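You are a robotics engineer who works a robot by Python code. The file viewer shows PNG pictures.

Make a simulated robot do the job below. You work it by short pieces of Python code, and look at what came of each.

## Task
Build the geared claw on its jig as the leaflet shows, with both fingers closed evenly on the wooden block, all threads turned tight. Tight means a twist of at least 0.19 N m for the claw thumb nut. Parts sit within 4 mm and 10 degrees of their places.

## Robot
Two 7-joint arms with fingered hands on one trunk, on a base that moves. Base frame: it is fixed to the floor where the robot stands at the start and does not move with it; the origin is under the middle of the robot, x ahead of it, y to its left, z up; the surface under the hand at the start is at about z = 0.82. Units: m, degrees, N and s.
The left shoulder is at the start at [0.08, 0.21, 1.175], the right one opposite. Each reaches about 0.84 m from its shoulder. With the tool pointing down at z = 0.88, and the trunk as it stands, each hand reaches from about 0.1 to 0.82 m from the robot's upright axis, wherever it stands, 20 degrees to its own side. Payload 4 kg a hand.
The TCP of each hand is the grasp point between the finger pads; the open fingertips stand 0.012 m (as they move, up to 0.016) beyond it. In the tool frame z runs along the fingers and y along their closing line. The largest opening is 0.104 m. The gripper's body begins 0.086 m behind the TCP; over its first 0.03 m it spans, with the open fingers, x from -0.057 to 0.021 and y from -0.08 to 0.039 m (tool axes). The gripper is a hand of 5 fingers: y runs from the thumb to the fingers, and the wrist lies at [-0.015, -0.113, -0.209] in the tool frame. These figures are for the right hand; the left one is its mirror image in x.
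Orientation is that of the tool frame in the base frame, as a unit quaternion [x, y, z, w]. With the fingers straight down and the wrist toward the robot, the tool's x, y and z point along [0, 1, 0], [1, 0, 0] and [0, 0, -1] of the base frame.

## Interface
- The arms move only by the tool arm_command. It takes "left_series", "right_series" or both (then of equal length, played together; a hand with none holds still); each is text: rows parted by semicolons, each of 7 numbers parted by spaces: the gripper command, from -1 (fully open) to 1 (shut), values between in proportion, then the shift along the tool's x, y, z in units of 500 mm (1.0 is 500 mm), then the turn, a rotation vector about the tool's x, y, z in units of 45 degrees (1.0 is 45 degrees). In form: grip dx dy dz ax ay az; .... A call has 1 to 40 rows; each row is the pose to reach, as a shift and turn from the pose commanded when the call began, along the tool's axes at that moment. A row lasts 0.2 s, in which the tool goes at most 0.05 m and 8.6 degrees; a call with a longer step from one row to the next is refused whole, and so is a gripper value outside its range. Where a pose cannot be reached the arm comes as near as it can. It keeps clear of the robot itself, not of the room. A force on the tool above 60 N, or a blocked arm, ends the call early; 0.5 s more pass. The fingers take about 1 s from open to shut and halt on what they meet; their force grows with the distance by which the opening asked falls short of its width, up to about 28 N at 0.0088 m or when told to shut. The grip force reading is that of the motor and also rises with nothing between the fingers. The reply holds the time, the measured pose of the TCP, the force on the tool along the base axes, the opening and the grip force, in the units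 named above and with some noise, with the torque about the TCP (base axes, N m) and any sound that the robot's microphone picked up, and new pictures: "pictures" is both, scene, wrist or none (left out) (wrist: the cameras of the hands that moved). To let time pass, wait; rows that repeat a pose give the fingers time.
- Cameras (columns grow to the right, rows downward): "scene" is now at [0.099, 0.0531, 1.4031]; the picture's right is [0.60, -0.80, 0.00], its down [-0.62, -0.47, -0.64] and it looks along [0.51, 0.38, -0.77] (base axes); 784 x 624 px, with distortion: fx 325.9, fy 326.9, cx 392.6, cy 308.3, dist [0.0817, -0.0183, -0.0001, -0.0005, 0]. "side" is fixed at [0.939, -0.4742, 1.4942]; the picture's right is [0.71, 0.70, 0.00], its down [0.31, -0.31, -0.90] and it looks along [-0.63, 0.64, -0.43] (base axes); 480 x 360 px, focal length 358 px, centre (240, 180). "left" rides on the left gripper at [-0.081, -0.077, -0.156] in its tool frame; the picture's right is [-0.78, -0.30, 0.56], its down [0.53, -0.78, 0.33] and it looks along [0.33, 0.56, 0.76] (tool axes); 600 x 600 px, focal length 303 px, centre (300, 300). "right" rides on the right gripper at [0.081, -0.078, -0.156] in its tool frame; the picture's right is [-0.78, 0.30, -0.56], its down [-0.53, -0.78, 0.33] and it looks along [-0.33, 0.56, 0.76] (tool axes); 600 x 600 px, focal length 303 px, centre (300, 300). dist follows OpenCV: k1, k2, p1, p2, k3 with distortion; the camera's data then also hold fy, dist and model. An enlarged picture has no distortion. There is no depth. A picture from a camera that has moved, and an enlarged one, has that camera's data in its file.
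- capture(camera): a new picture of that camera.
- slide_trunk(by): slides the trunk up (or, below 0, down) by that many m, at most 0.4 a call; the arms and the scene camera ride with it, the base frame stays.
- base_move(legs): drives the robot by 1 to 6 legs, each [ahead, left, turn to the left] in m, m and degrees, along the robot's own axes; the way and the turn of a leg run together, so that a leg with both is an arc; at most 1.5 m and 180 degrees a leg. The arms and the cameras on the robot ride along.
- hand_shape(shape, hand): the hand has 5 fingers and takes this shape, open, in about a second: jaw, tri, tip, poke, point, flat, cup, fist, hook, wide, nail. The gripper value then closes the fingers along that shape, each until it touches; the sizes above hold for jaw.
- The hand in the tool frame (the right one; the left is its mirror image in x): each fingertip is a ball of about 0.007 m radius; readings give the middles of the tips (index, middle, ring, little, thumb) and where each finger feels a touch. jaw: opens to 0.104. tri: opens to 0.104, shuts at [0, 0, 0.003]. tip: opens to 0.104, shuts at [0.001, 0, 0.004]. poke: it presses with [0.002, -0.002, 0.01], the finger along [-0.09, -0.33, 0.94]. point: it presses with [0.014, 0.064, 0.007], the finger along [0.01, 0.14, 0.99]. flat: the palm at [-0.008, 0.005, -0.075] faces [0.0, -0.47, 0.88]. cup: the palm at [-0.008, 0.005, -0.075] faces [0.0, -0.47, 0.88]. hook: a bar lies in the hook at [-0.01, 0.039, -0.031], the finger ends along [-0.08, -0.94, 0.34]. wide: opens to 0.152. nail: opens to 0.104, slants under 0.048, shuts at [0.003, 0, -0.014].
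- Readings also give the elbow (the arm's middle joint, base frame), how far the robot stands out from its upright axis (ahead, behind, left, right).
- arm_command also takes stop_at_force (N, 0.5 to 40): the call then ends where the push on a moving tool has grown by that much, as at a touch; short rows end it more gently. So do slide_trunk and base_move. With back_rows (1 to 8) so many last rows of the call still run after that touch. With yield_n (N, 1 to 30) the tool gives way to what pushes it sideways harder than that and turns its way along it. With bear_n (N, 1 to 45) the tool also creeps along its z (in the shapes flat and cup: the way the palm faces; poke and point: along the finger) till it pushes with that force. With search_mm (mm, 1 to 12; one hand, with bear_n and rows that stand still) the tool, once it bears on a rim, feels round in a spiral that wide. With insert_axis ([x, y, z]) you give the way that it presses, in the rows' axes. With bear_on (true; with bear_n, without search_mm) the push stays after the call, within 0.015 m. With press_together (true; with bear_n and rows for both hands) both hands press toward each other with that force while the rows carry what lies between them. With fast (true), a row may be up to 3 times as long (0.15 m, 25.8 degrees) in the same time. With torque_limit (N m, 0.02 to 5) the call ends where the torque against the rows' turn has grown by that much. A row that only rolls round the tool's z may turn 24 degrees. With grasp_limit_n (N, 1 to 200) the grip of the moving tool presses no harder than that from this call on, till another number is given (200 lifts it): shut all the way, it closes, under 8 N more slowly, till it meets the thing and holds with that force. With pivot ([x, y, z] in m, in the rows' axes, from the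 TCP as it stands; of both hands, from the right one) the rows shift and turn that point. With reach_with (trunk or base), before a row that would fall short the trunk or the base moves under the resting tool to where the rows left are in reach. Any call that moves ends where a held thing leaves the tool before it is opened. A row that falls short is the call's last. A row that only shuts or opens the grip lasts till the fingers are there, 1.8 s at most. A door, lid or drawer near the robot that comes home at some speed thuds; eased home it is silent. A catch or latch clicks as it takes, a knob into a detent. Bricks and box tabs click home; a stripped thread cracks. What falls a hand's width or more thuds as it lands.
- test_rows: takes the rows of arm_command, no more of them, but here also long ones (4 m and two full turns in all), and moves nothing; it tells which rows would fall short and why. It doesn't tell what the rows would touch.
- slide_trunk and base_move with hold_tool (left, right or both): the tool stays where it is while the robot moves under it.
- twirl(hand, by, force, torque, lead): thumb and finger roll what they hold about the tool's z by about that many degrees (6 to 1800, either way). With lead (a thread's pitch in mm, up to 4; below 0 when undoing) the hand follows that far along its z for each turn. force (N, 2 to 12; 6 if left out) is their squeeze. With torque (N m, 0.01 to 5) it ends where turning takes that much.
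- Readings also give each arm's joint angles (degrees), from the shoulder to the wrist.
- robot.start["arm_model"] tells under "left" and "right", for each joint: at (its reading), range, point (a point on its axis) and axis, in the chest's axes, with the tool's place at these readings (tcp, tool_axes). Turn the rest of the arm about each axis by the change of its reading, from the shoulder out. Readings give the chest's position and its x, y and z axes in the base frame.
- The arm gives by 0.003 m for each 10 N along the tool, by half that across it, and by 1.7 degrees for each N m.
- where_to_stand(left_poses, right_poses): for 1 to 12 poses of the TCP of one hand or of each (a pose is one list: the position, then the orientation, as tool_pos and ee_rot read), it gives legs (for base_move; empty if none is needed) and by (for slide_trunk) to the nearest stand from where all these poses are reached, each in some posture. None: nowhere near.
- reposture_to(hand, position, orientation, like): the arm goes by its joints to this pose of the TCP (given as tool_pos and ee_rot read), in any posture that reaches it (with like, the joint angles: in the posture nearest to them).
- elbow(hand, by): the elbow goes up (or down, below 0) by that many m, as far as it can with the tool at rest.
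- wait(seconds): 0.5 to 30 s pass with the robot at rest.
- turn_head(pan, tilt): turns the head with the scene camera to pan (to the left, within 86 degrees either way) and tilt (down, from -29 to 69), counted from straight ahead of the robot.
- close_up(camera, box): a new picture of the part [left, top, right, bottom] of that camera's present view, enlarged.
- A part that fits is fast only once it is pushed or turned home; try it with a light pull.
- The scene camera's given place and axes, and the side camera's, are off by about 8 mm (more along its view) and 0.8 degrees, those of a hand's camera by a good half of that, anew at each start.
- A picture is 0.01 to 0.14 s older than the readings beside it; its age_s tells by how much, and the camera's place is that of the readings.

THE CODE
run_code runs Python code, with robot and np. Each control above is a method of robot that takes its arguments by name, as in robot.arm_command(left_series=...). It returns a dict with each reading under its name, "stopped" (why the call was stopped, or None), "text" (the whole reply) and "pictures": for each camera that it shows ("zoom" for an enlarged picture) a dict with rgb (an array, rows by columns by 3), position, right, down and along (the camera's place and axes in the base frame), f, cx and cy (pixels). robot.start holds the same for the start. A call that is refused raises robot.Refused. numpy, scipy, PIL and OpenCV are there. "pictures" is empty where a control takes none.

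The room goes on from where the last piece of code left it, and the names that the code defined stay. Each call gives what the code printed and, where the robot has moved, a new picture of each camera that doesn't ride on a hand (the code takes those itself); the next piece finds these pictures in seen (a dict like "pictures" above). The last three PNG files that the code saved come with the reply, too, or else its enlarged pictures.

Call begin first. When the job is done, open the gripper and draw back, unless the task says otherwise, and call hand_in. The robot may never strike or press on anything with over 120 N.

Request:
begin()

```text
The code runs in /workdir/runs/start0.
clock: 0.0
left_tool_pos: [0.3421, 0.3753, 1.0853]
left_ee_rot: [0.707, 0.707, -0.002, 0.0]
left_force: [0.6, 0.1, 0.0]
left_ft_torque: [0.0, 0.0, 0.0]
left_opening: 0.1036
left_grasp_force: 0.1
left_shape: jaw
left_fingertips: [[-0.006, 0.0581, 0.0028], [0.0108, 0.059, 0.0038], [0.0271, 0.0599, 0.0004], [0.0436, 0.0569, -0.0178], [0.0003, -0.0587, 0.0016]]
left_joint angles: [-96.1, -66.6, 145.9, 121.0, 77.8, -114.1, 15.3]
left_elbow: [0.0981, 0.4793, 1.0413]
right_tool_pos: [0.4462, 0.0853, 1.1452]
right_ee_rot: [0.707, 0.707, -0.001, 0.0]
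right_force: [0.2, -0.1, -0.2]
right_ft_torque: [0.01, 0.01, 0.01]
right_opening: 0.1036
right_grasp_force: 0.0
right_shape: jaw
right_fingertips: [[0.0065, 0.0581, 0.0034], [-0.0109, 0.0595, 0.0037], [-0.0277, 0.0601, -0.0004], [-0.0437, 0.057, -0.0189], [-0.0009, -0.0594, 0.0024]]
right_joint angles: [-63.7, 76.2, 21.1, 85.0, -57.1, -115.3, 7.4]
right_elbow: [0.2007, 0.0547, 1.0857]
trunk travel left (down, up): [-0.55, 0.29]
robot x, y, heading: [0.002, 0.0008, -0.0]
stands out: [0.522, 0.27, 0.547, 0.294]
chest position: [0.0031, 0.0025, 1.174]
chest axes: [[1.0, 0.0, -0.0018], [0.0, 1.0, -0.002], [0.0018, 0.002, 1.0]]
head pan, tilt: [37.1, 50.4]
at 0 s; pictures: scene, side
```

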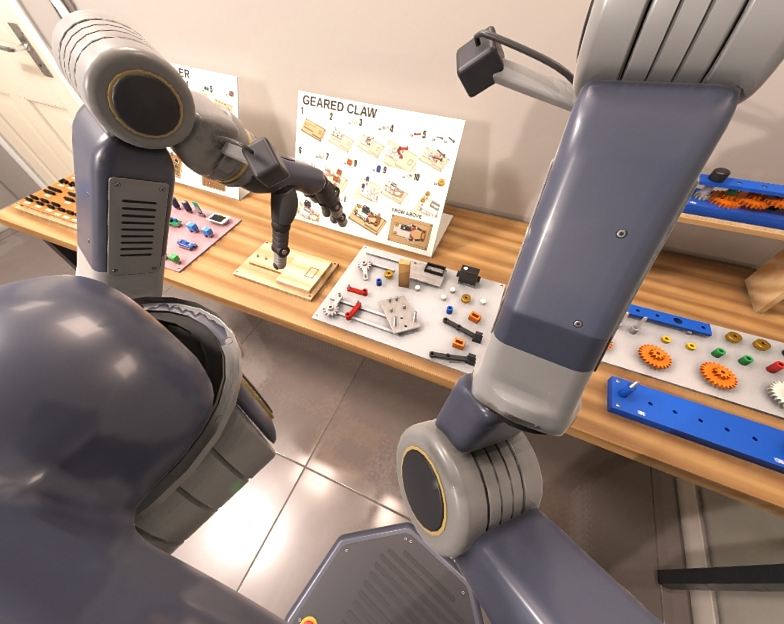

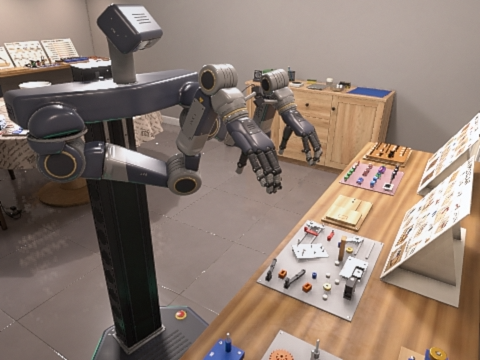

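```python
from PIL import Image
import cv2, json
print(robot.start.keys())
print(robot.start['arm_model'])
r=robot.close_up(camera='scene', box=[285,80,475,270])
print(r['text'])
Image.fromarray(r['pictures']['zoom']['rgb']).save('a.png')
print({k:v for k,v in r['pictures']['zoom'].items() if k!='rgb'}, r['pictures']['zoom']['rgb'].shape)
r=robot.close_up(camera='scene', box=[305,225,505,385])
Image.fromarray(r['pictures']['zoom']['rgb']).save('b.png')
r=robot.capture(camera='right')
Image.fromarray(r['pictures']['right']['rgb']).save('c.png')
```

```text
dict_keys(['stopped', 'text', 'clock', 'left_tool_pos', 'left_ee_rot', 'left_force', 'left_ft_torque', 'left_opening', 'left_grasp_force', 'left_shape', 'left_fingertips', 'left_joint angles', 'left_elbow', 'right_tool_pos', 'right_ee_rot', 'right_force', 'right_ft_torque', 'right_opening', 'right_grasp_force', 'right_shape', 'right_fingertips', 'right_joint angles', 'right_elbow', 'trunk travel left (down, up)', 'robot x, y, heading', 'stands out', 'chest position', 'chest axes', 'head pan, tilt', 'pictures', 'arm_model'])
{'left': {'at': [-96.07, -66.57, 145.91, 120.99, 77.75, -114.1, 15.25], 'range': [[-107.0, 107.0], [-66.0, 124.0], [-147.0, 147.0], [2.0, 147.0], [-164.0, 164.0], [-115.0, 115.0], [-172.0, 172.0]], 'point': [[0.0778, 0.2075, 0.0707], [0.0779, 0.2076, 0.0007], [0.0867, 0.2898, -0.0349], [0.0954, 0.4763, -0.1333], [0.1314, 0.4347, -0.0521], [0.2245, 0.3854, 0.1226], [0.2667, 0.3855, 0.0668]], 'axis': [[-0.0018, -0.002, 1.0], [-0.9944, 0.1057, -0.0016], [-0.0977, -0.9132, 0.3956], [0.8009, -0.3081, -0.5135], [-0.4562, 0.2416, -0.8565], [-0.2093, -0.9646, -0.1607], [-0.6032, -0.002, 0.7976]], 'slides': [False, False, False, False, False, False, False], 'tcp': [0.3383, 0.3709, -0.0864], 'tool_axes': [[-0.0006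, 1.0, 0.002], [1.0, 0.0006, 0.0018], [0.0018, 0.002, -1.0]]}, 'right': {'at': [-63.66, 76.16, 21.11, 85.0, -57.15, -115.33, 7.43], 'range': [[-107.0, 107.0], [-66.0, 124.0], [-147.0, 147.0], [2.0, 147.0], [-164.0, 164.0], [-115.0, 115.0], [-172.0, 172.0]], 'point': [[0.0778, -0.2125, 0.0698], [0.0779, -0.2124, -0.0002], [0.1167, -0.134, -0.0215], [0.1988, 0.0481, -0.0893], [0.2348, 0.0417, 0.0017], [0.3278, 0.065, 0.1817], [0.3701, 0.0652, 0.1259]], 'axis': [[0.0018, 0.002, -1.0], [0.8962, -0.4437, 0.0007], [0.4312, 0.8706, -0.2367], [0.7984, -0.4904, -0.3493], [0.4561, 0.1141, 0.8826], [0.103, -0.9918, 0.075], [0.6038, 0.0025, -0.7972]], 'slides': [False, False, False, False, False, False, False], 'tcp': [0.4418, 0.0807, -0.0272], 'tool_axes': [[0.0, 1.0, 0.0031], [1.0, 0.0, 0.0024], [0.0024, 0.0031, -1.0]]}}
3.45 times; it has an f, cx and cy of its own
{'position': array([0.099 , 0.0531, 1.4031]), 'right': array([ 6.033e-01, -7.975e-01,  5.000e-04]), 'down': array([-0.6159, -0.4663, -0.635 ]), 'along': array([ 0.5067,  0.3827, -0.7725]), 'f': 1125.8, 'cx': 434.5, 'cy': 760.3, 'age_s': 0.038} (630, 784, 3)
at 0 s; pictures: a.png, b.png, c.png
```

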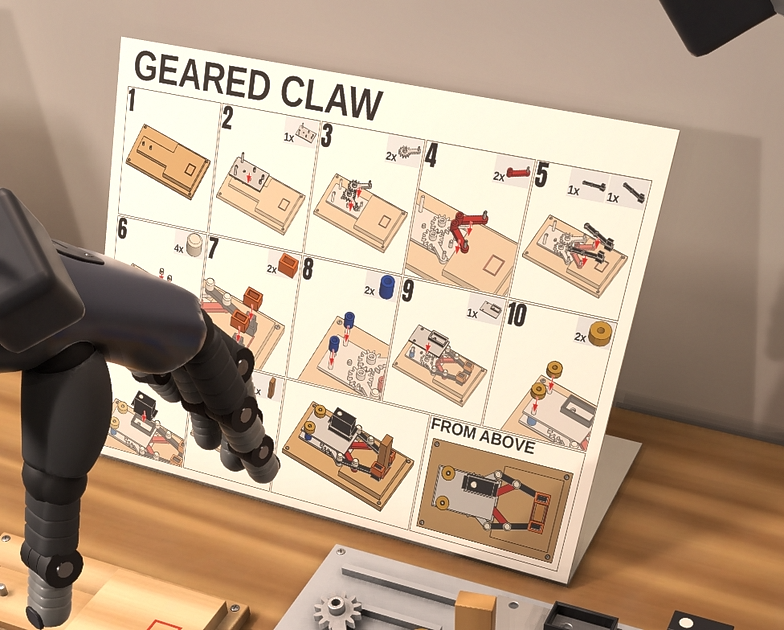

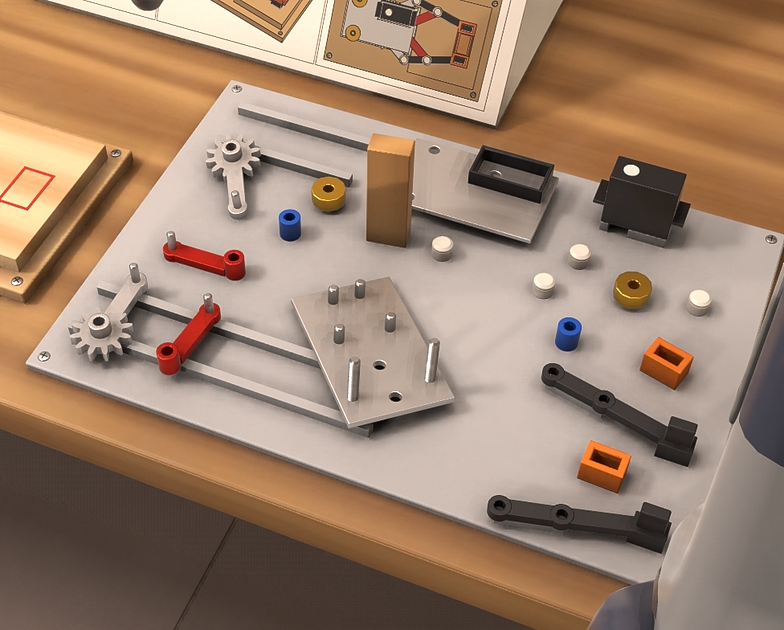

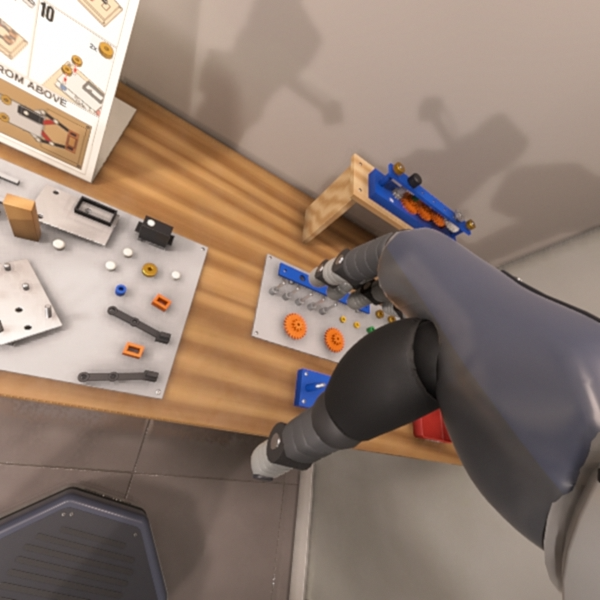

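```python
from scipy.spatial.transform import Rotation as Rot, Slerp
import time
np.set_printoptions(precision=4, suppress=True, linewidth=160)
def save(p,name):
    Image.fromarray(p['rgb'] if isinstance(p,dict) else p).save(name)
def ray(p,u,v):
    fx=p['f']; fy=p.get('fy',fx)
    if p.get('dist') is not None and np.any(np.array(p['dist'])!=0):
        K=np.array([[fx,0,p['cx']],[0,fy,p['cy']],[0,0,1]])
        x,y=cv2.undistortPoints(np.array([[[u,v]]],float),K,np.array(p['dist'],float))[0,0]
    else:
        x=(u-p['cx'])/fx; y=(v-p['cy'])/fy
    d=np.array(p['right'])*x+np.array(p['down'])*y+np.array(p['along'])
    return np.array(p['position'],float), d/np.linalg.norm(d)
def onz(p,u,v,z):
    o,d=ray(p,u,v); return o+d*(z-o[2])/d[2]
def proj(p,X):
    X=np.array(X,float)-np.array(p['position'])
    c=np.array([X@np.array(p['right']),X@np.array(p['down']),X@np.array(p['along'])])
    fx=p['f']; fy=p.get('fy',fx)
    if p.get('dist') is not None and np.any(np.array(p['dist'])!=0):
        K=np.array([[fx,0,p['cx']],[0,fy,p['cy']],[0,0,1]])
        return cv2.projectPoints(c[None],np.zeros(3),np.zeros(3),K,np.array(p['dist'],float))[0][0,0]
    return np.array([p['cx']+fx*c[0]/c[2],p['cy']+fy*c[1]/c[2]])
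S=robot.start['pictures']['scene']
print({k:v for k,v in S.items() if k!='rgb'})
for n,uv in dict(jigTL=(265,243),jigTR=(338,263),jigBR=(311,300),jigBL=(234,272),matTL=(364,246),matBL=(312,318),leafBR=(430,258),edge=(400,352),edge2=(200,290),wall=(480,215)).items():
    print(n,onz(S,*uv,0.82))
r=robot.capture(camera='left'); save(r['pictures']['left'],'a.png')
print({k:v for k,v in r['pictures']['left'].items() if k!='rgb'})
```

```text
{'position': array([0.099 , 0.0531, 1.4031]), 'right': array([ 0.6033, -0.7975,  0.0005]), 'down': array([-0.6159, -0.4663, -0.635 ]), 'along': array([ 0.5067,  0.3827, -0.7725]), 'f': 325.9, 'cx': 392.6, 'cy': 308.3, 'fy': 326.9, 'dist': array([ 0.0817, -0.0183, -0.0001, -0.0005,  0.    ]), 'model': 'radial', 'age_s': 0.038}
jigTL [0.4548 0.757  0.82  ]
jigTR [0.517 0.547 0.82 ]
jigBR [0.3857 0.5102 0.82  ]
jigBL [0.3358 0.7279 0.82  ]
matTL [0.6096 0.5369 0.82  ]
matBL [0.3496 0.4695 0.82  ]
leafBR [0.678  0.3666 0.82  ]
edge [0.397  0.2588 0.82  ]
edge2 [0.2513 0.7383 0.82  ]
wall [0.9251 0.3507 0.82  ]
{'position': array([0.2634, 0.2956, 1.2401]), 'right': array([-0.2975, -0.7775, -0.5541]), 'down': array([-0.7783,  0.5336, -0.331 ]), 'along': array([ 0.553 ,  0.3328, -0.7638]), 'f': 303.0, 'cx': 300.0, 'cy': 300.0, 'age_s': 0.018}
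at 0 s; pictures: a.png
```

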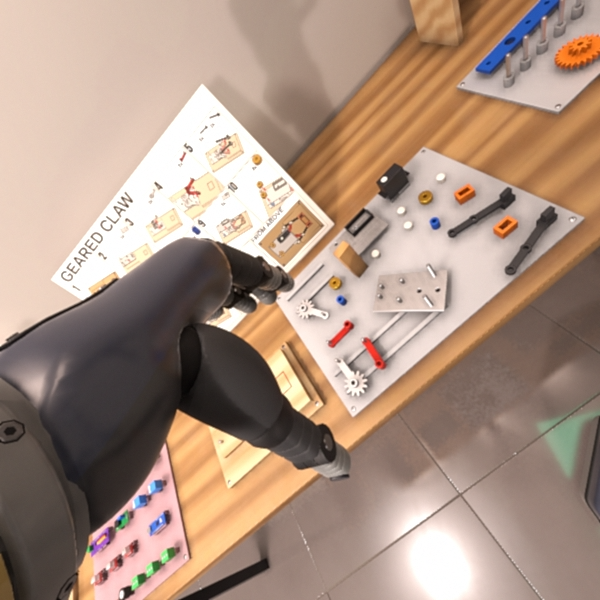

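```python
ST=dict(robot.start)
GR={'left':-1.0,'right':-1.0}
def upd(r):
    for k,v in r.items():
        if k not in('pictures',): ST[k]=v
    return r
def pos(h): return np.array(ST[h+'_tool_pos'],float)
def rot(h): return Rot.from_quat(ST[h+'_ee_rot'])
def Rdown(yaw):
    # tool y points along base heading yaw (deg), z down
    c,s=np.cos(np.radians(yaw)),np.sin(np.radians(yaw))
    y=np.array([c,s,0]); z=np.array([0,0,-1.]); x=np.cross(y,z)
    return Rot.from_matrix(np.c_[x,y,z])
def mkrows(h,way,step=0.04,astep=7.5,grip=None,p0=None,R0=None):
    p0=pos(h) if p0 is None else p0; R0=rot(h) if R0 is None else R0
    rows=[]; pa,Ra=p0,R0
    g=GR[h] if grip is None else grip
    for w in way:
        pb=np.array(w[0],float); Rb=w[1] if w[1] is not None else Ra
        ang=np.degrees((Ra.inv()*Rb).magnitude())
        n=max(1,int(np.ceil(max(np.linalg.norm(pb-pa)/step,ang/astep))))
        rv=(Ra.inv()*Rb).as_rotvec()
        for i in range(1,n+1):
            t=i/n
            p=pa+(pb-pa)*t; R=Ra*Rot.from_rotvec(rv*t)
            rows.append([g,*(R0.inv().apply(p-p0)/0.5),*(np.degrees((R0.inv()*R).as_rotvec())/45)])
        pa,Ra=pb,Rb
    return rows
def ser(rows): return '; '.join(' '.join('%.6f'%x for x in r) for r in rows)
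def brief(h,r):
    R=rot(h).as_matrix()
    print(h,'t=%.1f'%ST['clock'],'pos',pos(h),'yaw %.1f'%np.degrees(np.arctan2(R[1,1],R[0,1])),'z',R[:,2].round(3),'F',ST[h+'_force'],'T',ST[h+'_ft_torque'],'open',ST[h+'_opening'],'gf',ST[h+'_grasp_force'],'| stopped:',r.get('stopped'))
def cmd(h,rows,**kw):
    r=upd(robot.arm_command(**{h+'_series':ser(rows)},**kw)); GR[h]=rows[-1][0]; return r
print(Rdown(0).as_quat())
rows=mkrows('right',[((0.40,-0.10,1.12),Rdown(0)),((0.33,-0.36,1.05),Rdown(-10))])
print(robot.test_rows(right_series=ser(rows))['text'])
for i in range(4):
    r=upd(robot.wait(seconds=0.5)); print(r['right_tool_pos'],r['right_ee_rot'],r['right_force'],r['right_joint angles'])
print(r['text'])
```

```text
[0.7071 0.7071 0.     0.    ]
every row is in reach
right fingertips at the last pose, as now bent (base frame): [[0.387, -0.365, 1.047], [0.385, -0.382, 1.046], [0.382, -0.399, 1.05], [0.377, -0.413, 1.069], [0.27, -0.351, 1.048]]
[0.4457, 0.0853, 1.1455] [0.707, 0.707, -0.001, 0.0] [-0.3, 0.7, 0.0] [-63.7, 76.2, 21.1, 84.9, -57.2, -115.5, 7.4]
[0.4458, 0.0853, 1.1456] [0.707, 0.707, -0.001, 0.0] [-0.5, 0.3, -0.2] [-63.7, 76.2, 21.1, 84.9, -57.2, -115.4, 7.4]
[0.4458, 0.0853, 1.1456] [0.707, 0.707, -0.001, 0.0] [-0.7, -1.1, -0.4] [-63.7, 76.2, 21.1, 84.9, -57.2, -115.4, 7.4]
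[0.4458, 0.0853, 1.1456] [0.707, 0.707, -0.001, 0.0] [-0.1, 0.9, 0.0] [-63.7, 76.2, 21.1, 84.9, -57.2, -115.4, 7.4]
clock: 2.0
left_tool_pos: [0.3417, 0.3753, 1.0854]
left_ee_rot: [0.707, 0.707, -0.003, 0.0]
left_force: [-0.1, 0.0, -0.2]
left_mean force: [0.18, 0.3, 0.18]
left_ft_torque: [0.0, -0.04, 0.0]
left_opening: 0.1036
left_grasp_force: 0.1
left_shape: jaw
left_fingertips: [[-0.006, 0.0581, 0.0028], [0.0108, 0.059, 0.0038], [0.0271, 0.0599, 0.0004], [0.0436, 0.0569, -0.0178], [0.0003, -0.0587, 0.0016]]
left_joint angles: [-96.0, -66.6, 146.0, 121.0, 77.9, -114.2, 15.3]
left_elbow: [0.0981, 0.4793, 1.0413]
right_tool_pos: [0.4458, 0.0853, 1.1456]
right_ee_rot: [0.707, 0.707, -0.001, 0.0]
right_force: [-0.1, 0.9, 0.0]
right_mean force: [0.01, 0.35, -0.17]
right_ft_torque: [-0.01, 0.0, 0.02]
right_opening: 0.1036
right_grasp_force: 0.0
right_shape: jaw
right_fingertips: [[0.0065, 0.0581, 0.0034], [-0.0109, 0.0595, 0.0037], [-0.0277, 0.0601, -0.0004], [-0.0437, 0.057, -0.0189], [-0.0009, -0.0594, 0.0024]]
right_joint angles: [-63.7, 76.2, 21.1, 84.9, -57.2, -115.4, 7.4]
right_elbow: [0.1982, 0.0518, 1.085]
trunk travel left (down, up): [-0.55, 0.29]
robot x, y, heading: [0.002, 0.0008, -0.0]
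stands out: [0.522, 0.27, 0.547, 0.294]
chest position: [0.0031, 0.0025, 1.174]
chest axes: [[1.0, 0.0, -0.0018], [0.0, 1.0, -0.002], [0.0018, 0.002, 1.0]]
head pan, tilt: [37.1, 50.4]
at 2 s; pictures: scene, side
```

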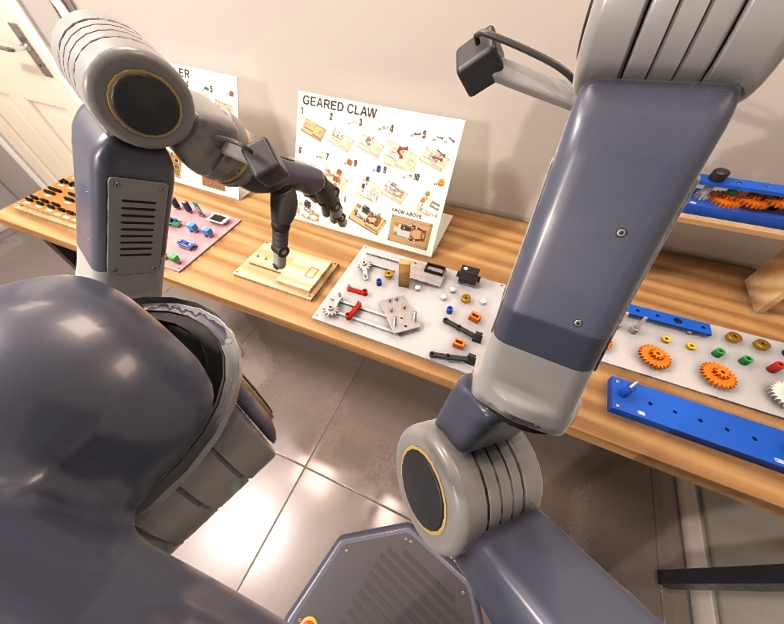

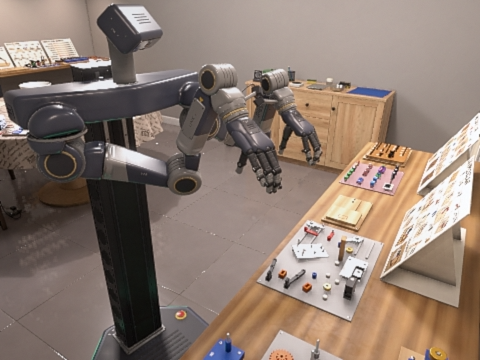

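```python
r=cmd('right',rows); brief('right',r)
r=upd(robot.base_move(legs=[[-0.03,0.36,0],[0,0,17]])); print(r['text'])
r=upd(robot.turn_head(pan=0,tilt=48))
```

```text
right t=5.5 pos [ 0.3269 -0.3622  1.0503] yaw -10.1 z [ 0.004  0.001 -1.   ] F [0.3, -0.2, -0.3] T [0.02, -0.01, -0.01] open 0.1036 gf 0.0 | stopped: None
clock: 9.1
left_tool_pos: [0.1924, 0.8226, 1.0844]
left_ee_rot: [0.598, 0.801, -0.003, -0.001]
left_force: [0.5, -0.5, 0.0]
left_ft_torque: [-0.01, 0.0, 0.03]
left_opening: 0.1036
left_grasp_force: 0.1
left_shape: jaw
left_fingertips: [[-0.006, 0.0581, 0.0028], [0.0108, 0.059, 0.0038], [0.0271, 0.0599, 0.0004], [0.0436, 0.0569, -0.0178], [0.0003, -0.0587, 0.0016]]
left_joint angles: [-96.0, -66.7, 146.0, 120.7, 78.0, -114.1, 15.1]
left_elbow: [-0.0742, 0.8517, 1.0404]
right_tool_pos: [0.3883, 0.1116, 1.0506]
right_ee_rot: [0.666, 0.746, 0.002, 0.001]
right_force: [-0.3, -0.1, 0.4]
right_ft_torque: [-0.05, 0.01, -0.01]
right_opening: 0.1037
right_grasp_force: 0.0
right_shape: jaw
right_fingertips: [[0.0065, 0.0581, 0.0034], [-0.0109, 0.0595, 0.0037], [-0.0277, 0.0601, -0.0004], [-0.0437, 0.057, -0.0189], [-0.0009, -0.0594, 0.0024]]
right_joint angles: [-20.8, 106.5, 71.3, 130.4, -77.8, -100.2, -98.5]
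right_elbow: [0.3276, 0.3785, 1.2527]
trunk travel left (down, up): [-0.549, 0.291]
robot x, y, heading: [-0.0253, 0.367, 16.5]
stands out: [0.419, 0.27, 0.545, 0.428]
chest position: [-0.0261, 0.3671, 1.1729]
chest axes: [[0.9586, 0.2846, -0.0021], [-0.2846, 0.9586, -0.0006], [0.0018, 0.0011, 1.0]]
head pan, tilt: [37.1, 50.4]
at 11 s; pictures: scene, side
```

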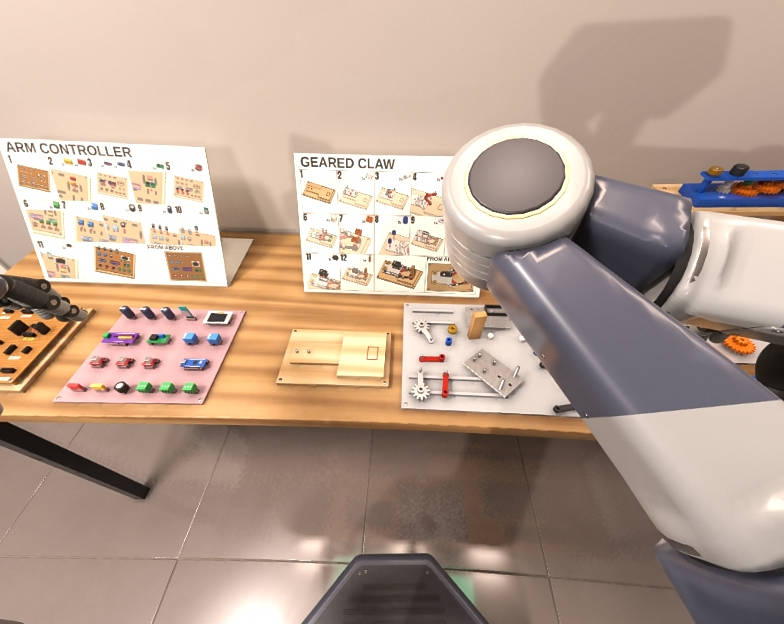

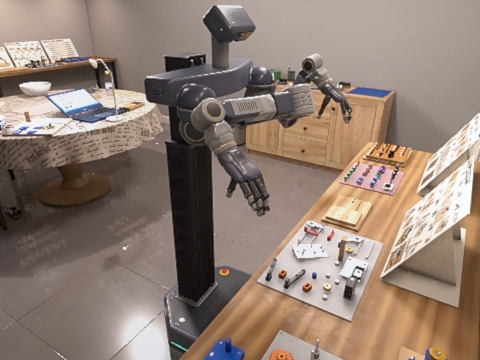

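```python
from scipy.optimize import least_squares
AM=robot.start['arm_model']
def fk_chest(h,q):
    m=AM[h]; T=np.eye(4); pts=[]
    for i in range(7):
        a=np.array(m['axis'][i]); a=a/np.linalg.norm(a); p=np.array(m['point'][i])
        pts.append(T[:3,:3]@p+T[:3,3])
        Rm=Rot.from_rotvec(a*np.radians(q[i]-m['at'][i])).as_matrix()
        Ti=np.eye(4); Ti[:3,:3]=Rm; Ti[:3,3]=p-Rm@p
        T=T@Ti
    return T[:3,:3]@np.array(m['tcp'])+T[:3,3], T[:3,:3]@np.array(m['tool_axes']).T, np.array(pts)
def chest():
    return np.array(ST['chest position']), np.array(ST['chest axes']).T
def fk(h,q,ch=None):
    c,A=chest() if ch is None else ch
    p,R,pts=fk_chest(h,q); return c+A@p, A@R, c+pts@A.T
for h in('left','right'):
    p,R,pts=fk(h,ST[h+'_joint angles']); print(p,pos(h),pts[3],ST[h+'_elbow'])
def ik(h,p,R,q0,ch=None,w=0.0):
    rg=np.array(AM[h]['range'])
    def f(q):
        pp,RR,_=fk(h,q,ch)
        return np.r_[(pp-p)*1000,np.degrees((Rot.from_matrix(RR).inv()*R).as_rotvec())*3, w*((q-rg.mean(1))/(np.ptp(rg,axis=1)/2))**3]
    s=least_squares(f,np.clip(q0,rg[:,0]+1,rg[:,1]-1),bounds=(rg[:,0],rg[:,1]),max_nfev=60)
    return s.x,np.linalg.norm(s.fun[:6]),np.min(np.minimum(s.x-rg[:,0],rg[:,1]-s.x))
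c,A=chest()
rng=np.random.default_rng(0)
for dz in (0,0.15):
  for P in ([0.48,-0.15,0.84],[0.48,0.05,0.84]):
    print('dz',dz,P)
    ch=(np.array([0,0,1.173+dz]),np.eye(3)); out=[]
    rg=np.array(AM['right']['range'])
    for k in range(14):
        q,e,mg=ik('right',np.array(P),Rdown(0),rng.uniform(rg[:,0],rg[:,1]),ch,w=1.0)
        if e<1 and not any(np.abs(q-o).max()<10 for o in out):
            out.append(q); print('  ',q.round(0),'margin %.0f'%mg,'elbow',fk('right',q,ch)[2][3].round(2))
```

```text
[0.192  0.8196 1.0862] [0.192  0.8229 1.0844] [-0.0709  0.8511  1.0396] [-0.0742, 0.8517, 1.0404]
[0.3878 0.1095 1.0499] [0.3878 0.1118 1.0508] [0.3269 0.3766 1.2525] [0.3276, 0.3785, 1.2527]
dz 0 [0.48, -0.15, 0.84]
   [-70.  39.  83. 109. -26. -75. -26.] margin 37 elbow [ 0.12 -0.03  0.94]
   [-65.  78. 110. 109. 142.  54. 118.] margin 22 elbow [0.18 0.06 1.12]
   [-71.  57.  96. 109. -33. -67. -42.] margin 36 elbow [0.14 0.03 1.01]
   [  52.   59.  -98.  109. -153.   74. -118.] margin 11 elbow [ 0.22 -0.43  1.02]
   [  46.   81. -112.  109. -145.   63.  -98.] margin 19 elbow [ 0.27 -0.44  1.13]
   [-28.  13.  22. 109.  -8. -84.   4.] margin 31 elbow [ 0.12 -0.18  0.88]
   [ 53.  51. -92. 109.  23. -78.  54.] margin 37 elbow [ 0.2  -0.41  0.99]
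   [  44.   86. -115.  109.   37.  -60.   87.] margin 32 elbow [ 0.28 -0.43  1.16]
dz 0 [0.48, 0.05, 0.84]
   [-77.  98. 126.  89. -89. -18. -16.] margin 21 elbow [0.13 0.08 1.23]
   [ -68.   32.   39.   89.  143.   80. -157.] margin 15 elbow [ 0.12 -0.07  0.91]
   [-59.  29.  25.  89. -32. -83.  28.] margin 32 elbow [ 0.14 -0.1   0.9 ]
   [  94.  -50. -106.   89.  -53.  -65.    8.] margin 13 elbow [0.08 0.01 0.97]
   [  96.  -46. -111.   89.  130.   68. -170.] margin 2 elbow [0.08 0.   0.96]
   [-80.  94. 121.  89.  95.  23. 165.] margin 7 elbow [0.11 0.08 1.2 ]
   [  6.  53. -78.  89.  16. -89.  73.] margin 26 elbow [ 0.31 -0.25  0.99]
   [ -64.  110.  147.   89.    4.    3. -126.] margin 0 elbow [0.19 0.04 1.29]
dz 0.15 [0.48, -0.15, 0.84]
   [-77.  36. 105.  89. -16. -48. -33.] margin 30 elbow [ 0.1  -0.03  1.08]
   [-22.   2.  13.  89.  -7. -55.  11.] margin 58 elbow [ 0.07 -0.21  1.02]
   [  34.   73. -135.   89. -164.   47.  -72.] margin 0 elbow [ 0.31 -0.38  1.25]
   [ 18.   3. -28.  89.  -6. -55.  13.] margin 58 elbow [ 0.07 -0.22  1.02]
   [-67.  55. 118.  89. 163.  42. 119.] margin 1 elbow [0.16 0.02 1.16]
   [  45.   60. -122.   89.   13.  -51.   86.] margin 25 elbow [ 0.25 -0.41  1.18]
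   [ 97. -17. -89.  89. -12. -52.  -9.] margin 10 elbow [ 0.07 -0.12  1.04]
dz 0.15 [0.48, 0.05, 0.84]
   [ 95. -40. -96.  70. -52. -43.  19.] margin 12 elbow [ 0.07 -0.02  1.09]
   [ -39.   19.   -2.   70.  154.   62. -132.] margin 10 elbow [ 0.14 -0.16  1.03]
   [  -5.   70. -125.   70. -145.   58.  -68.] margin 19 elbow [ 0.36 -0.2   1.23]
   [  4.  38. -80.  70.   1. -68.  76.] margin 47 elbow [ 0.26 -0.24  1.08]
   [-73.  25.  49.  70. -38. -55.  34.] margin 34 elbow [ 0.1  -0.1   1.05]
   [-39.  19.  -2.  70. -26. -62.  48.] margin 53 elbow [ 0.14 -0.16  1.03]
   [  0.  31. -67.  70.  -6. -68.  69.] margin 47 elbow [ 0.23 -0.23  1.06]
at 11 s; pictures: none, as the robot has not moved
```

```python
r=upd(robot.slide_trunk(by=0.08))
def rob(x,y,z):
    bx,by,hd=ST['robot x, y, heading']; c,s=np.cos(np.radians(hd)),np.sin(np.radians(hd))
    return np.array([bx+c*x-s*y,by+s*x+c*y,z])
P=rob(0.36,-0.36,1.08); R=Rdown(16.5)
q,e,mg=ik('right',P,R,[60,50,-90,110,20,-80,50],w=1); print(q,e,mg,fk('right',q)[2][3])
try:
    r=upd(robot.reposture_to(hand='right',position=list(P),orientation=list(R.as_quat()),like=list(q))); print(r['text'])
except robot.Refused as ex: print(ex)
```

```text
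[ 94.5125  58.1031 -59.0714 125.636   66.2588 -95.6114  12.6448] 0.0057998286535510075 12.487521736479081 [ 0.1434 -0.0608  1.0869]
clock: 18.3
left_tool_pos: [0.1932, 0.8217, 1.1662]
left_ee_rot: [0.597, 0.802, -0.002, 0.0]
left_force: [-0.2, -1.1, 0.3]
left_ft_torque: [-0.01, 0.03, 0.02]
left_opening: 0.1036
left_grasp_force: 0.0
left_shape: jaw
left_fingertips: [[-0.006, 0.0581, 0.0028], [0.0108, 0.059, 0.0038], [0.0271, 0.0599, 0.0004], [0.0436, 0.0569, -0.0178], [0.0003, -0.0587, 0.0016]]
left_joint angles: [-96.1, -66.6, 145.9, 120.6, 77.7, -114.1, 15.0]
left_elbow: [-0.0697, 0.8539, 1.1185]
right_tool_pos: [0.4228, 0.1231, 1.0806]
right_ee_rot: [0.599, 0.801, 0.001, 0.0]
right_force: [0.4, 0.0, -0.1]
right_ft_torque: [0.0, -0.01, -0.01]
right_opening: 0.1037
right_grasp_force: 0.1
right_shape: jaw
right_fingertips: [[0.0065, 0.0581, 0.0034], [-0.0109, 0.0595, 0.0037], [-0.0277, 0.0601, -0.0004], [-0.0437, 0.057, -0.0189], [-0.0009, -0.0594, 0.0024]]
right_joint angles: [93.1, 56.1, -56.8, 125.7, 65.1, -97.8, 11.6]
right_elbow: [0.1484, -0.0541, 1.076]
trunk travel left (down, up): [-0.629, 0.211]
robot x, y, heading: [-0.0253, 0.367, 16.5]
stands out: [0.44, 0.27, 0.545, 0.522]
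chest position: [-0.0267, 0.3653, 1.2545]
chest axes: [[0.9587, 0.2843, -0.0013], [-0.2843, 0.9587, -0.0001], [0.0012, 0.0004, 1.0]]
head pan, tilt: [0.0, 48.0]
at 18 s; pictures: scene, side
```

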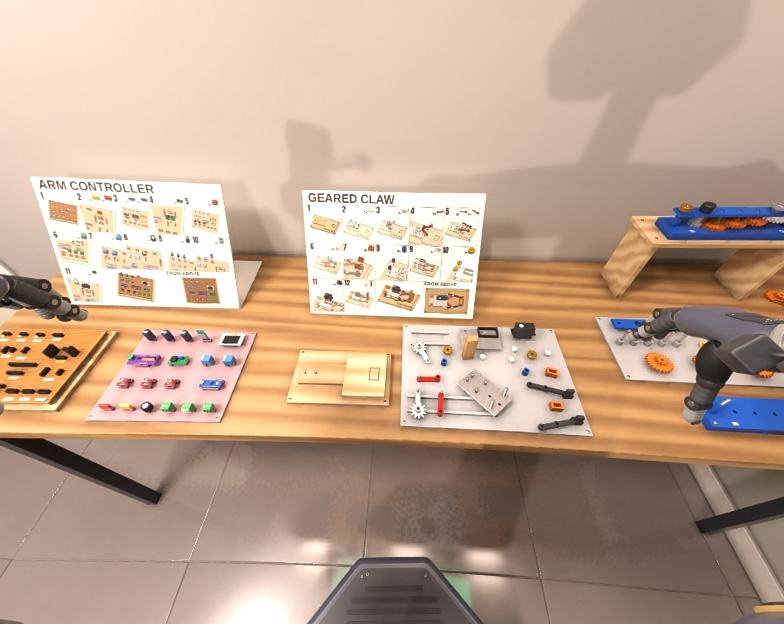

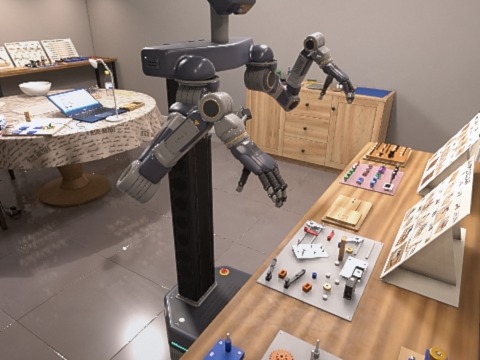

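```python
def zoom(cam,box,name=None):
    r=robot.close_up(camera=cam,box=[float(b) for b in box]); p=r['pictures']['zoom']
    if name: save(p,name)
    return p
zoom('scene',[300,195,400,275],'a.png')
zoom('scene',[390,195,490,285],'b.png')
zoom('scene',[305,245,425,325],'c.png');
```

```text
at 18 s; pictures: a.png, b.png, c.png
```

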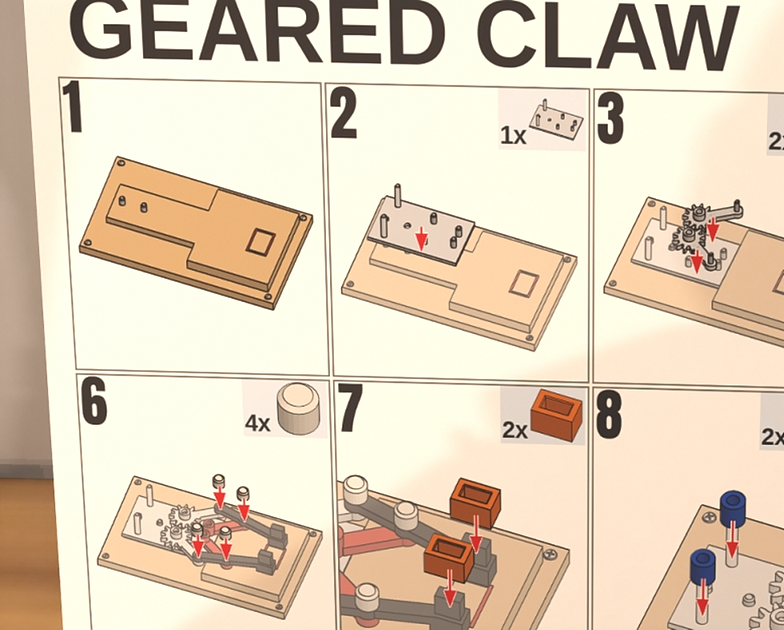

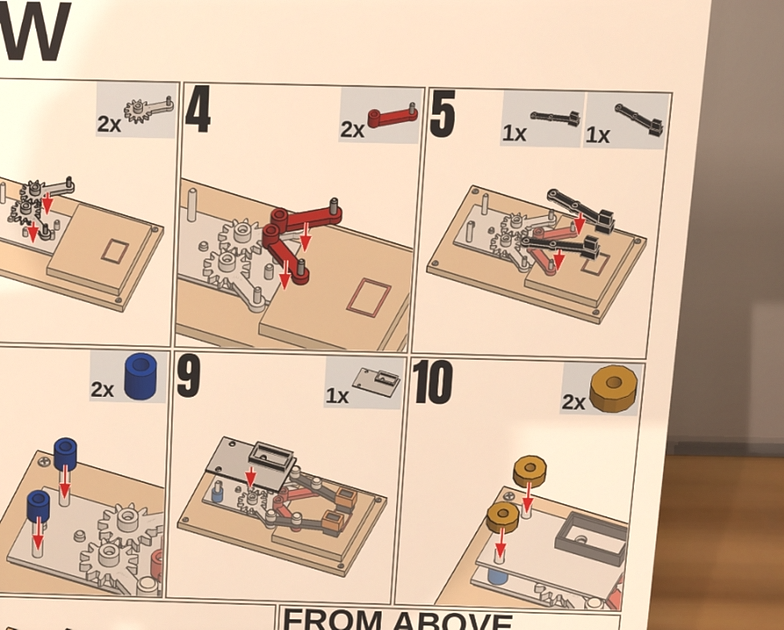

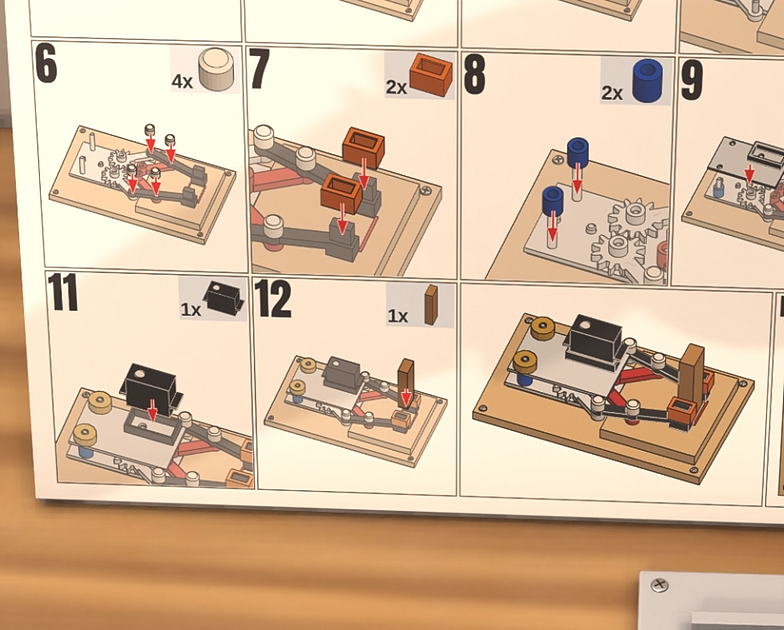

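```python
zoom('scene',[372,270,482,325],'a.png')
zoom('scene',[280,335,400,420],'b.png')
zoom('scene',[395,310,600,445],'c.png');
```

```text
at 18 s; pictures: a.png, b.png, c.png
```

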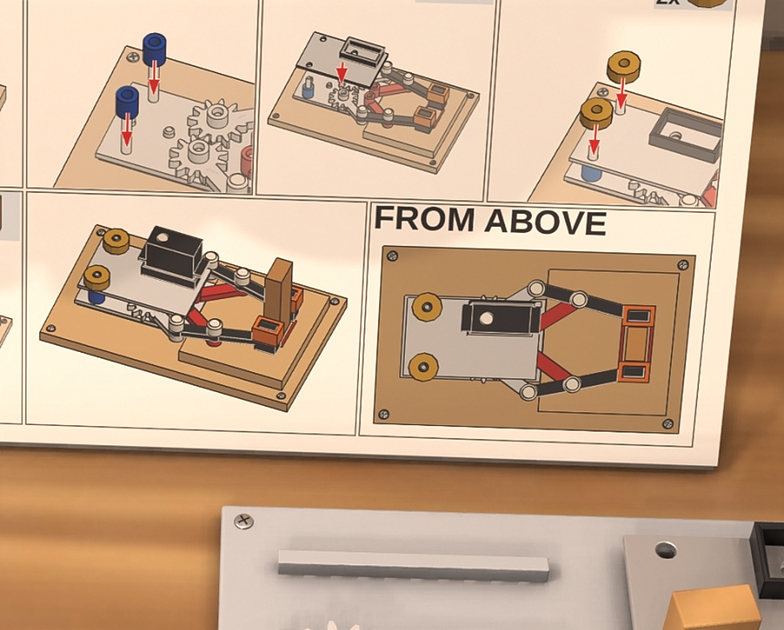

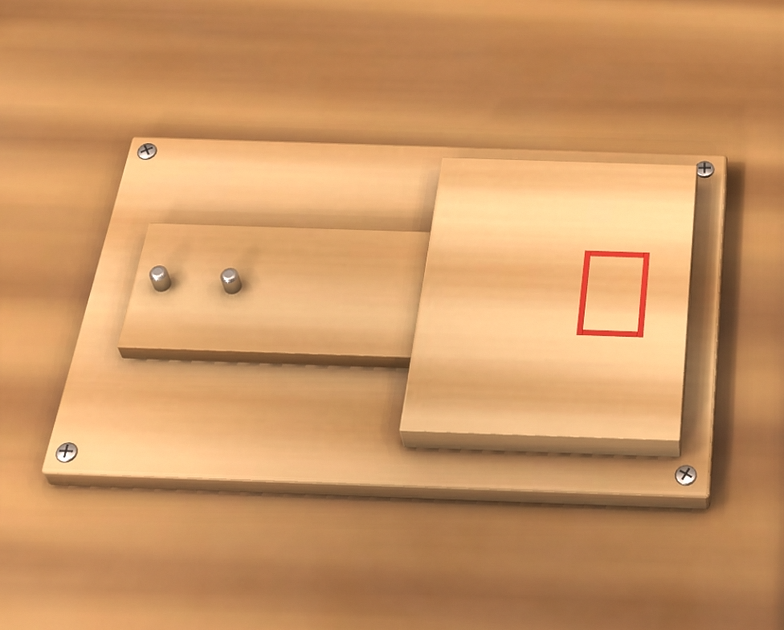

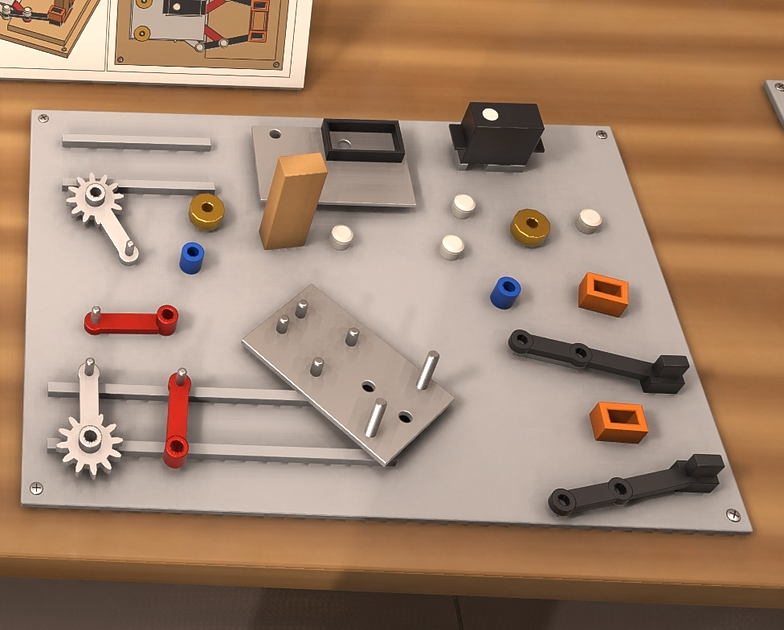

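```python
S=seen['scene']
for n,uv in dict(jigTL=(300,350),jigTR=(391,353),jigBR=(389,405),jigBL=(287,402),matTL=(403,324),matTR=(555,328),matBR=(592,435),matBL=(401,428),leafBL=(310,317),leafBR=(474,319),e1=(100,433),e2=(700,452)).items():
    print(n,onz(S,*uv,0.822))
def go(h,p,R=None,grip=None,step=0.04,astep=7.5,fix=1,via=(),quiet=False,**kw):
    R=rot(h) if R is None else R
    way=[(w[0],w[1] if w[1] is not None else R) for w in via]+[(p,R)]
    rows=mkrows(h,way,step,astep,grip)
    if len(rows)>40: raise Exception('too long %d'%len(rows))
    if len(rows)>2:
        t=robot.test_rows(**{h+'_series':ser(rows)})['text']
        if not t.startswith('every row is in reach'): raise Exception(t)
    r=cmd(h,rows,**kw)
    for i in range(fix):
        if r['stopped']: break
        if np.linalg.norm(pos(h)-p)>0.0003 or np.degrees((rot(h).inv()*R).magnitude())>0.25:
            if np.linalg.norm(pos(h)-p)>0.01: print('far off',pos(h)-p); break
            r=cmd(h,mkrows(h,[(p,R)],grip=grip))
    if not quiet or r['stopped']: brief(h,r)
    return r
for sh in('nail','tri','tip'):
    r=upd(robot.hand_shape(shape=sh,hand='right')); print(sh,r['right_fingertips'],r['right_opening'])
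t0=time.time()
go('right',rob(0.45,-0.16,1.0),Rdown(18))
print(time.time()-t0, ST['right_joint angles']); t0=time.time()
p=robot.capture(camera='right')['pictures']['right']; save(p,'a.png'); print(time.time()-t0); t0=time.time()
zoom('right',[100,100,300,300],'b.png'); print(time.time()-t0)
```

```text
jigTL [0.4609 0.7462 0.822 ]
jigTR [0.515  0.5307 0.822 ]
jigBR [0.3864 0.4965 0.822 ]
jigBL [0.3321 0.7094 0.822 ]
matTL [0.6108 0.5266 0.822 ]
matTR [0.7094 0.1518 0.822 ]
matBR [0.4461 0.0943 0.822 ]
matBL [0.3464 0.4587 0.822 ]
leafBL [0.5636 0.7703 0.822 ]
leafBR [0.6809 0.3511 0.822 ]
e1 [0.1796 1.0238 0.822 ]
e2 [ 0.4733 -0.0892  0.822 ]
nail [[0.0003, 0.0571, 0.0027], [-0.0091, -0.0033, -0.0426], [-0.0254, -0.0075, -0.0503], [-0.0363, -0.0097, -0.0561], [-0.0009, -0.0594, 0.0024]] 0.1033
tri [[0.0084, 0.0586, 0.0021], [-0.0088, 0.0546, 0.0043], [-0.0246, -0.0081, -0.0551], [-0.0362, -0.0088, -0.0627], [0.0006, -0.0593, 0.0024]] 0.1006
tip [[0.0008, 0.0578, 0.003], [-0.0093, -0.0023, -0.0447], [-0.0254, -0.0074, -0.0547], [-0.0362, -0.0088, -0.0627], [0.0002, -0.0593, 0.0026]] 0.104
right t=23.5 pos [0.4529 0.3411 0.9989] yaw 18.1 z [-0.004  0.001 -1.   ] F [-0.3, 1.1, -0.2] T [-0.02, -0.01, 0.0] open 0.1038 gf 0.1 | stopped: None
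3.2485530376434326 [52.3, 51.4, -77.4, 120.0, 30.1, -93.0, 46.2]
1.838285207748413
1.6030640602111816
at 24 s; pictures: scene, side, a.png, b.png
```

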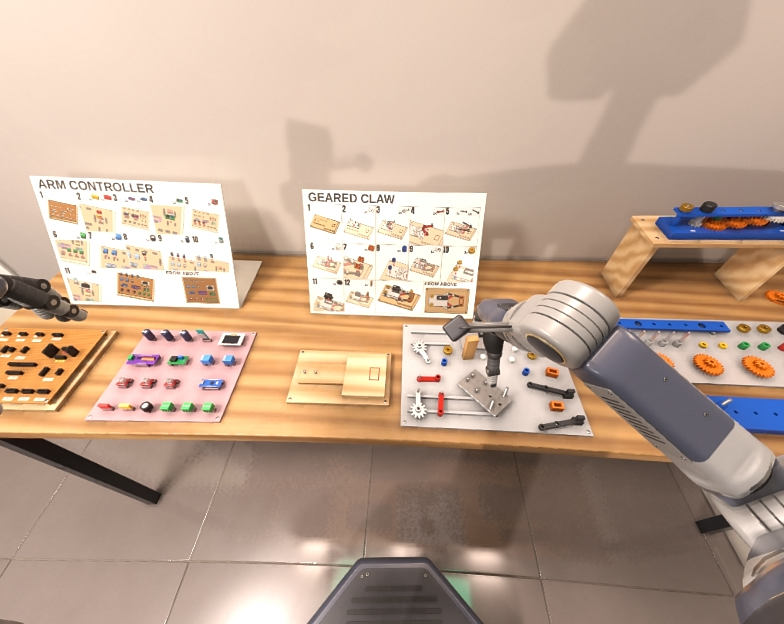

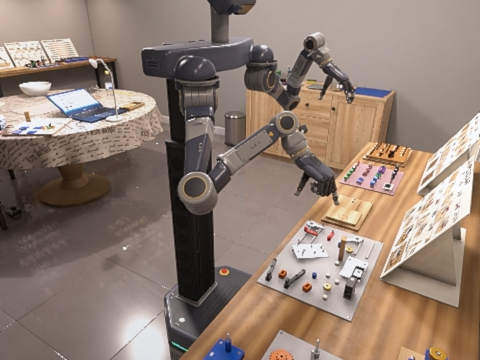

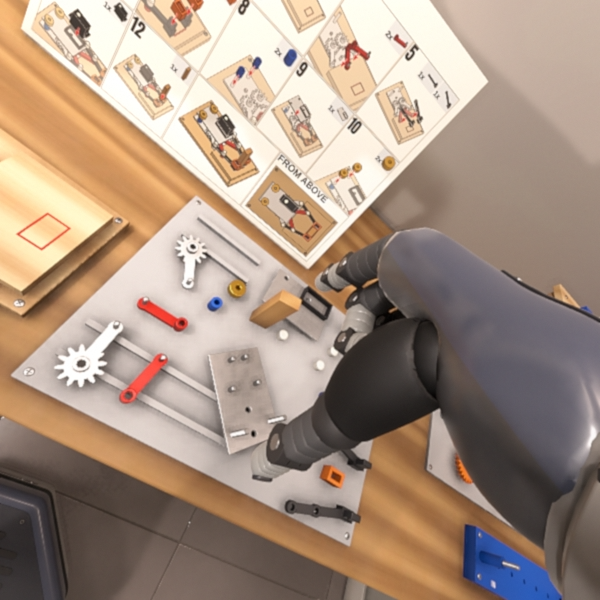

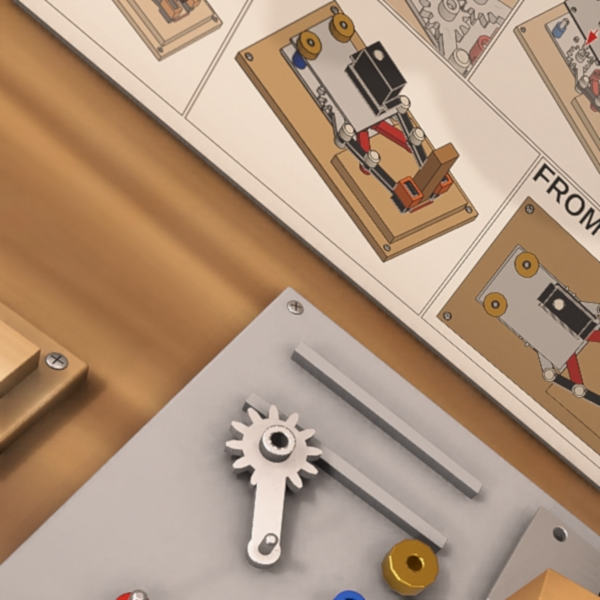

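```python
HD=14.6
O=np.array([0.4236,0.6207,0.82]); ch_,sh_=np.cos(np.radians(HD)),np.sin(np.radians(HD))
WA=np.array([[sh_,ch_,0],[-ch_,sh_,0],[0,0,1]])  # columns U,V,Z in base
def B(w): return O+WA@(np.array(w,float)/1000)
def Wc(b): return (np.array(b,float)-O)@WA*1000
def Rw(yaw=0,tx=0,ty=0): return Rdown(HD+yaw)*Rot.from_rotvec(np.radians([tx,ty,0]))
def wpos(h): return Wc(pos(h))
def wyaw(h):
    R=rot(h).as_matrix(); return np.degrees(np.arctan2(R[1,1],R[0,1]))-HD
def brief(h,r):
    R=WA.T@rot(h).as_matrix()
    print(h,'t=%.0f'%ST['clock'],'W',wpos(h).round(1),'yaw %.1f'%wyaw(h),'z',R[:,2].round(3),'F',(np.array(ST[h+'_force'])@WA).round(1),'T',(np.array(ST[h+'_ft_torque'])@WA).round(2),'open',ST[h+'_opening'],'gf',ST[h+'_grasp_force'],'| stop:',r.get('stopped'))
def gow(h,w,yaw=None,tx=0,ty=0,via=(),**kw):
    R=None if yaw is None else Rw(yaw,tx,ty)
    return go(h,B(w),R,via=[(B(v),None) for v in via],**kw)
def mosaic(cam,n=3,tiles=None):
    s=600/n; big=np.zeros((600*n,600*n,3),np.uint8); P=None
    for i in range(n):
        for j in range(n):
            if tiles is not None and (i,j) not in tiles: continue
            p=zoom(cam,[j*s,i*s,(j+1)*s,(i+1)*s]); big[i*600:(i+1)*600,j*600:(j+1)*600]=p['rgb']
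            if P is None: P=dict(p); P['cx']=p['cx']+600*j; P['cy']=p['cy']+600*i
    P['rgb']=big; return P
gow('right',[170,40,230],10,tx=0)
p=robot.capture(camera='right')['pictures']['right']; save(p,'a.png')
z=zoom('right',[200,100,300,200]); print({k:v for k,v in z.items() if k!='rgb'}); print({k:v for k,v in p.items() if k!='rgb'})
```

```text
right t=26 W [169.5  38.5 228.9] yaw 9.9 z [-0.003  0.003 -1.   ] F [0.1 0.4 0.5] T [ 0.01 -0.    0.01] open 0.1038 gf 0.1 | stop: None
{'position': array([0.3985, 0.5093, 1.2047]), 'right': array([ 0.5913, -0.5829,  0.5573]), 'down': array([-0.4818, -0.8094, -0.3355]), 'along': array([ 0.6467, -0.0701, -0.7595]), 'f': 1817.9, 'cx': 600.0, 'cy': 1200.0, 'age_s': 0.031}
{'position': array([0.3985, 0.5093, 1.2047]), 'right': array([ 0.5913, -0.5829,  0.5573]), 'down': array([-0.4818, -0.8094, -0.3355]), 'along': array([ 0.6467, -0.0701, -0.7595]), 'f': 303.0, 'cx': 300.0, 'cy': 300.0, 'age_s': 0.031}
at 26 s; pictures: scene, side, a.png
```

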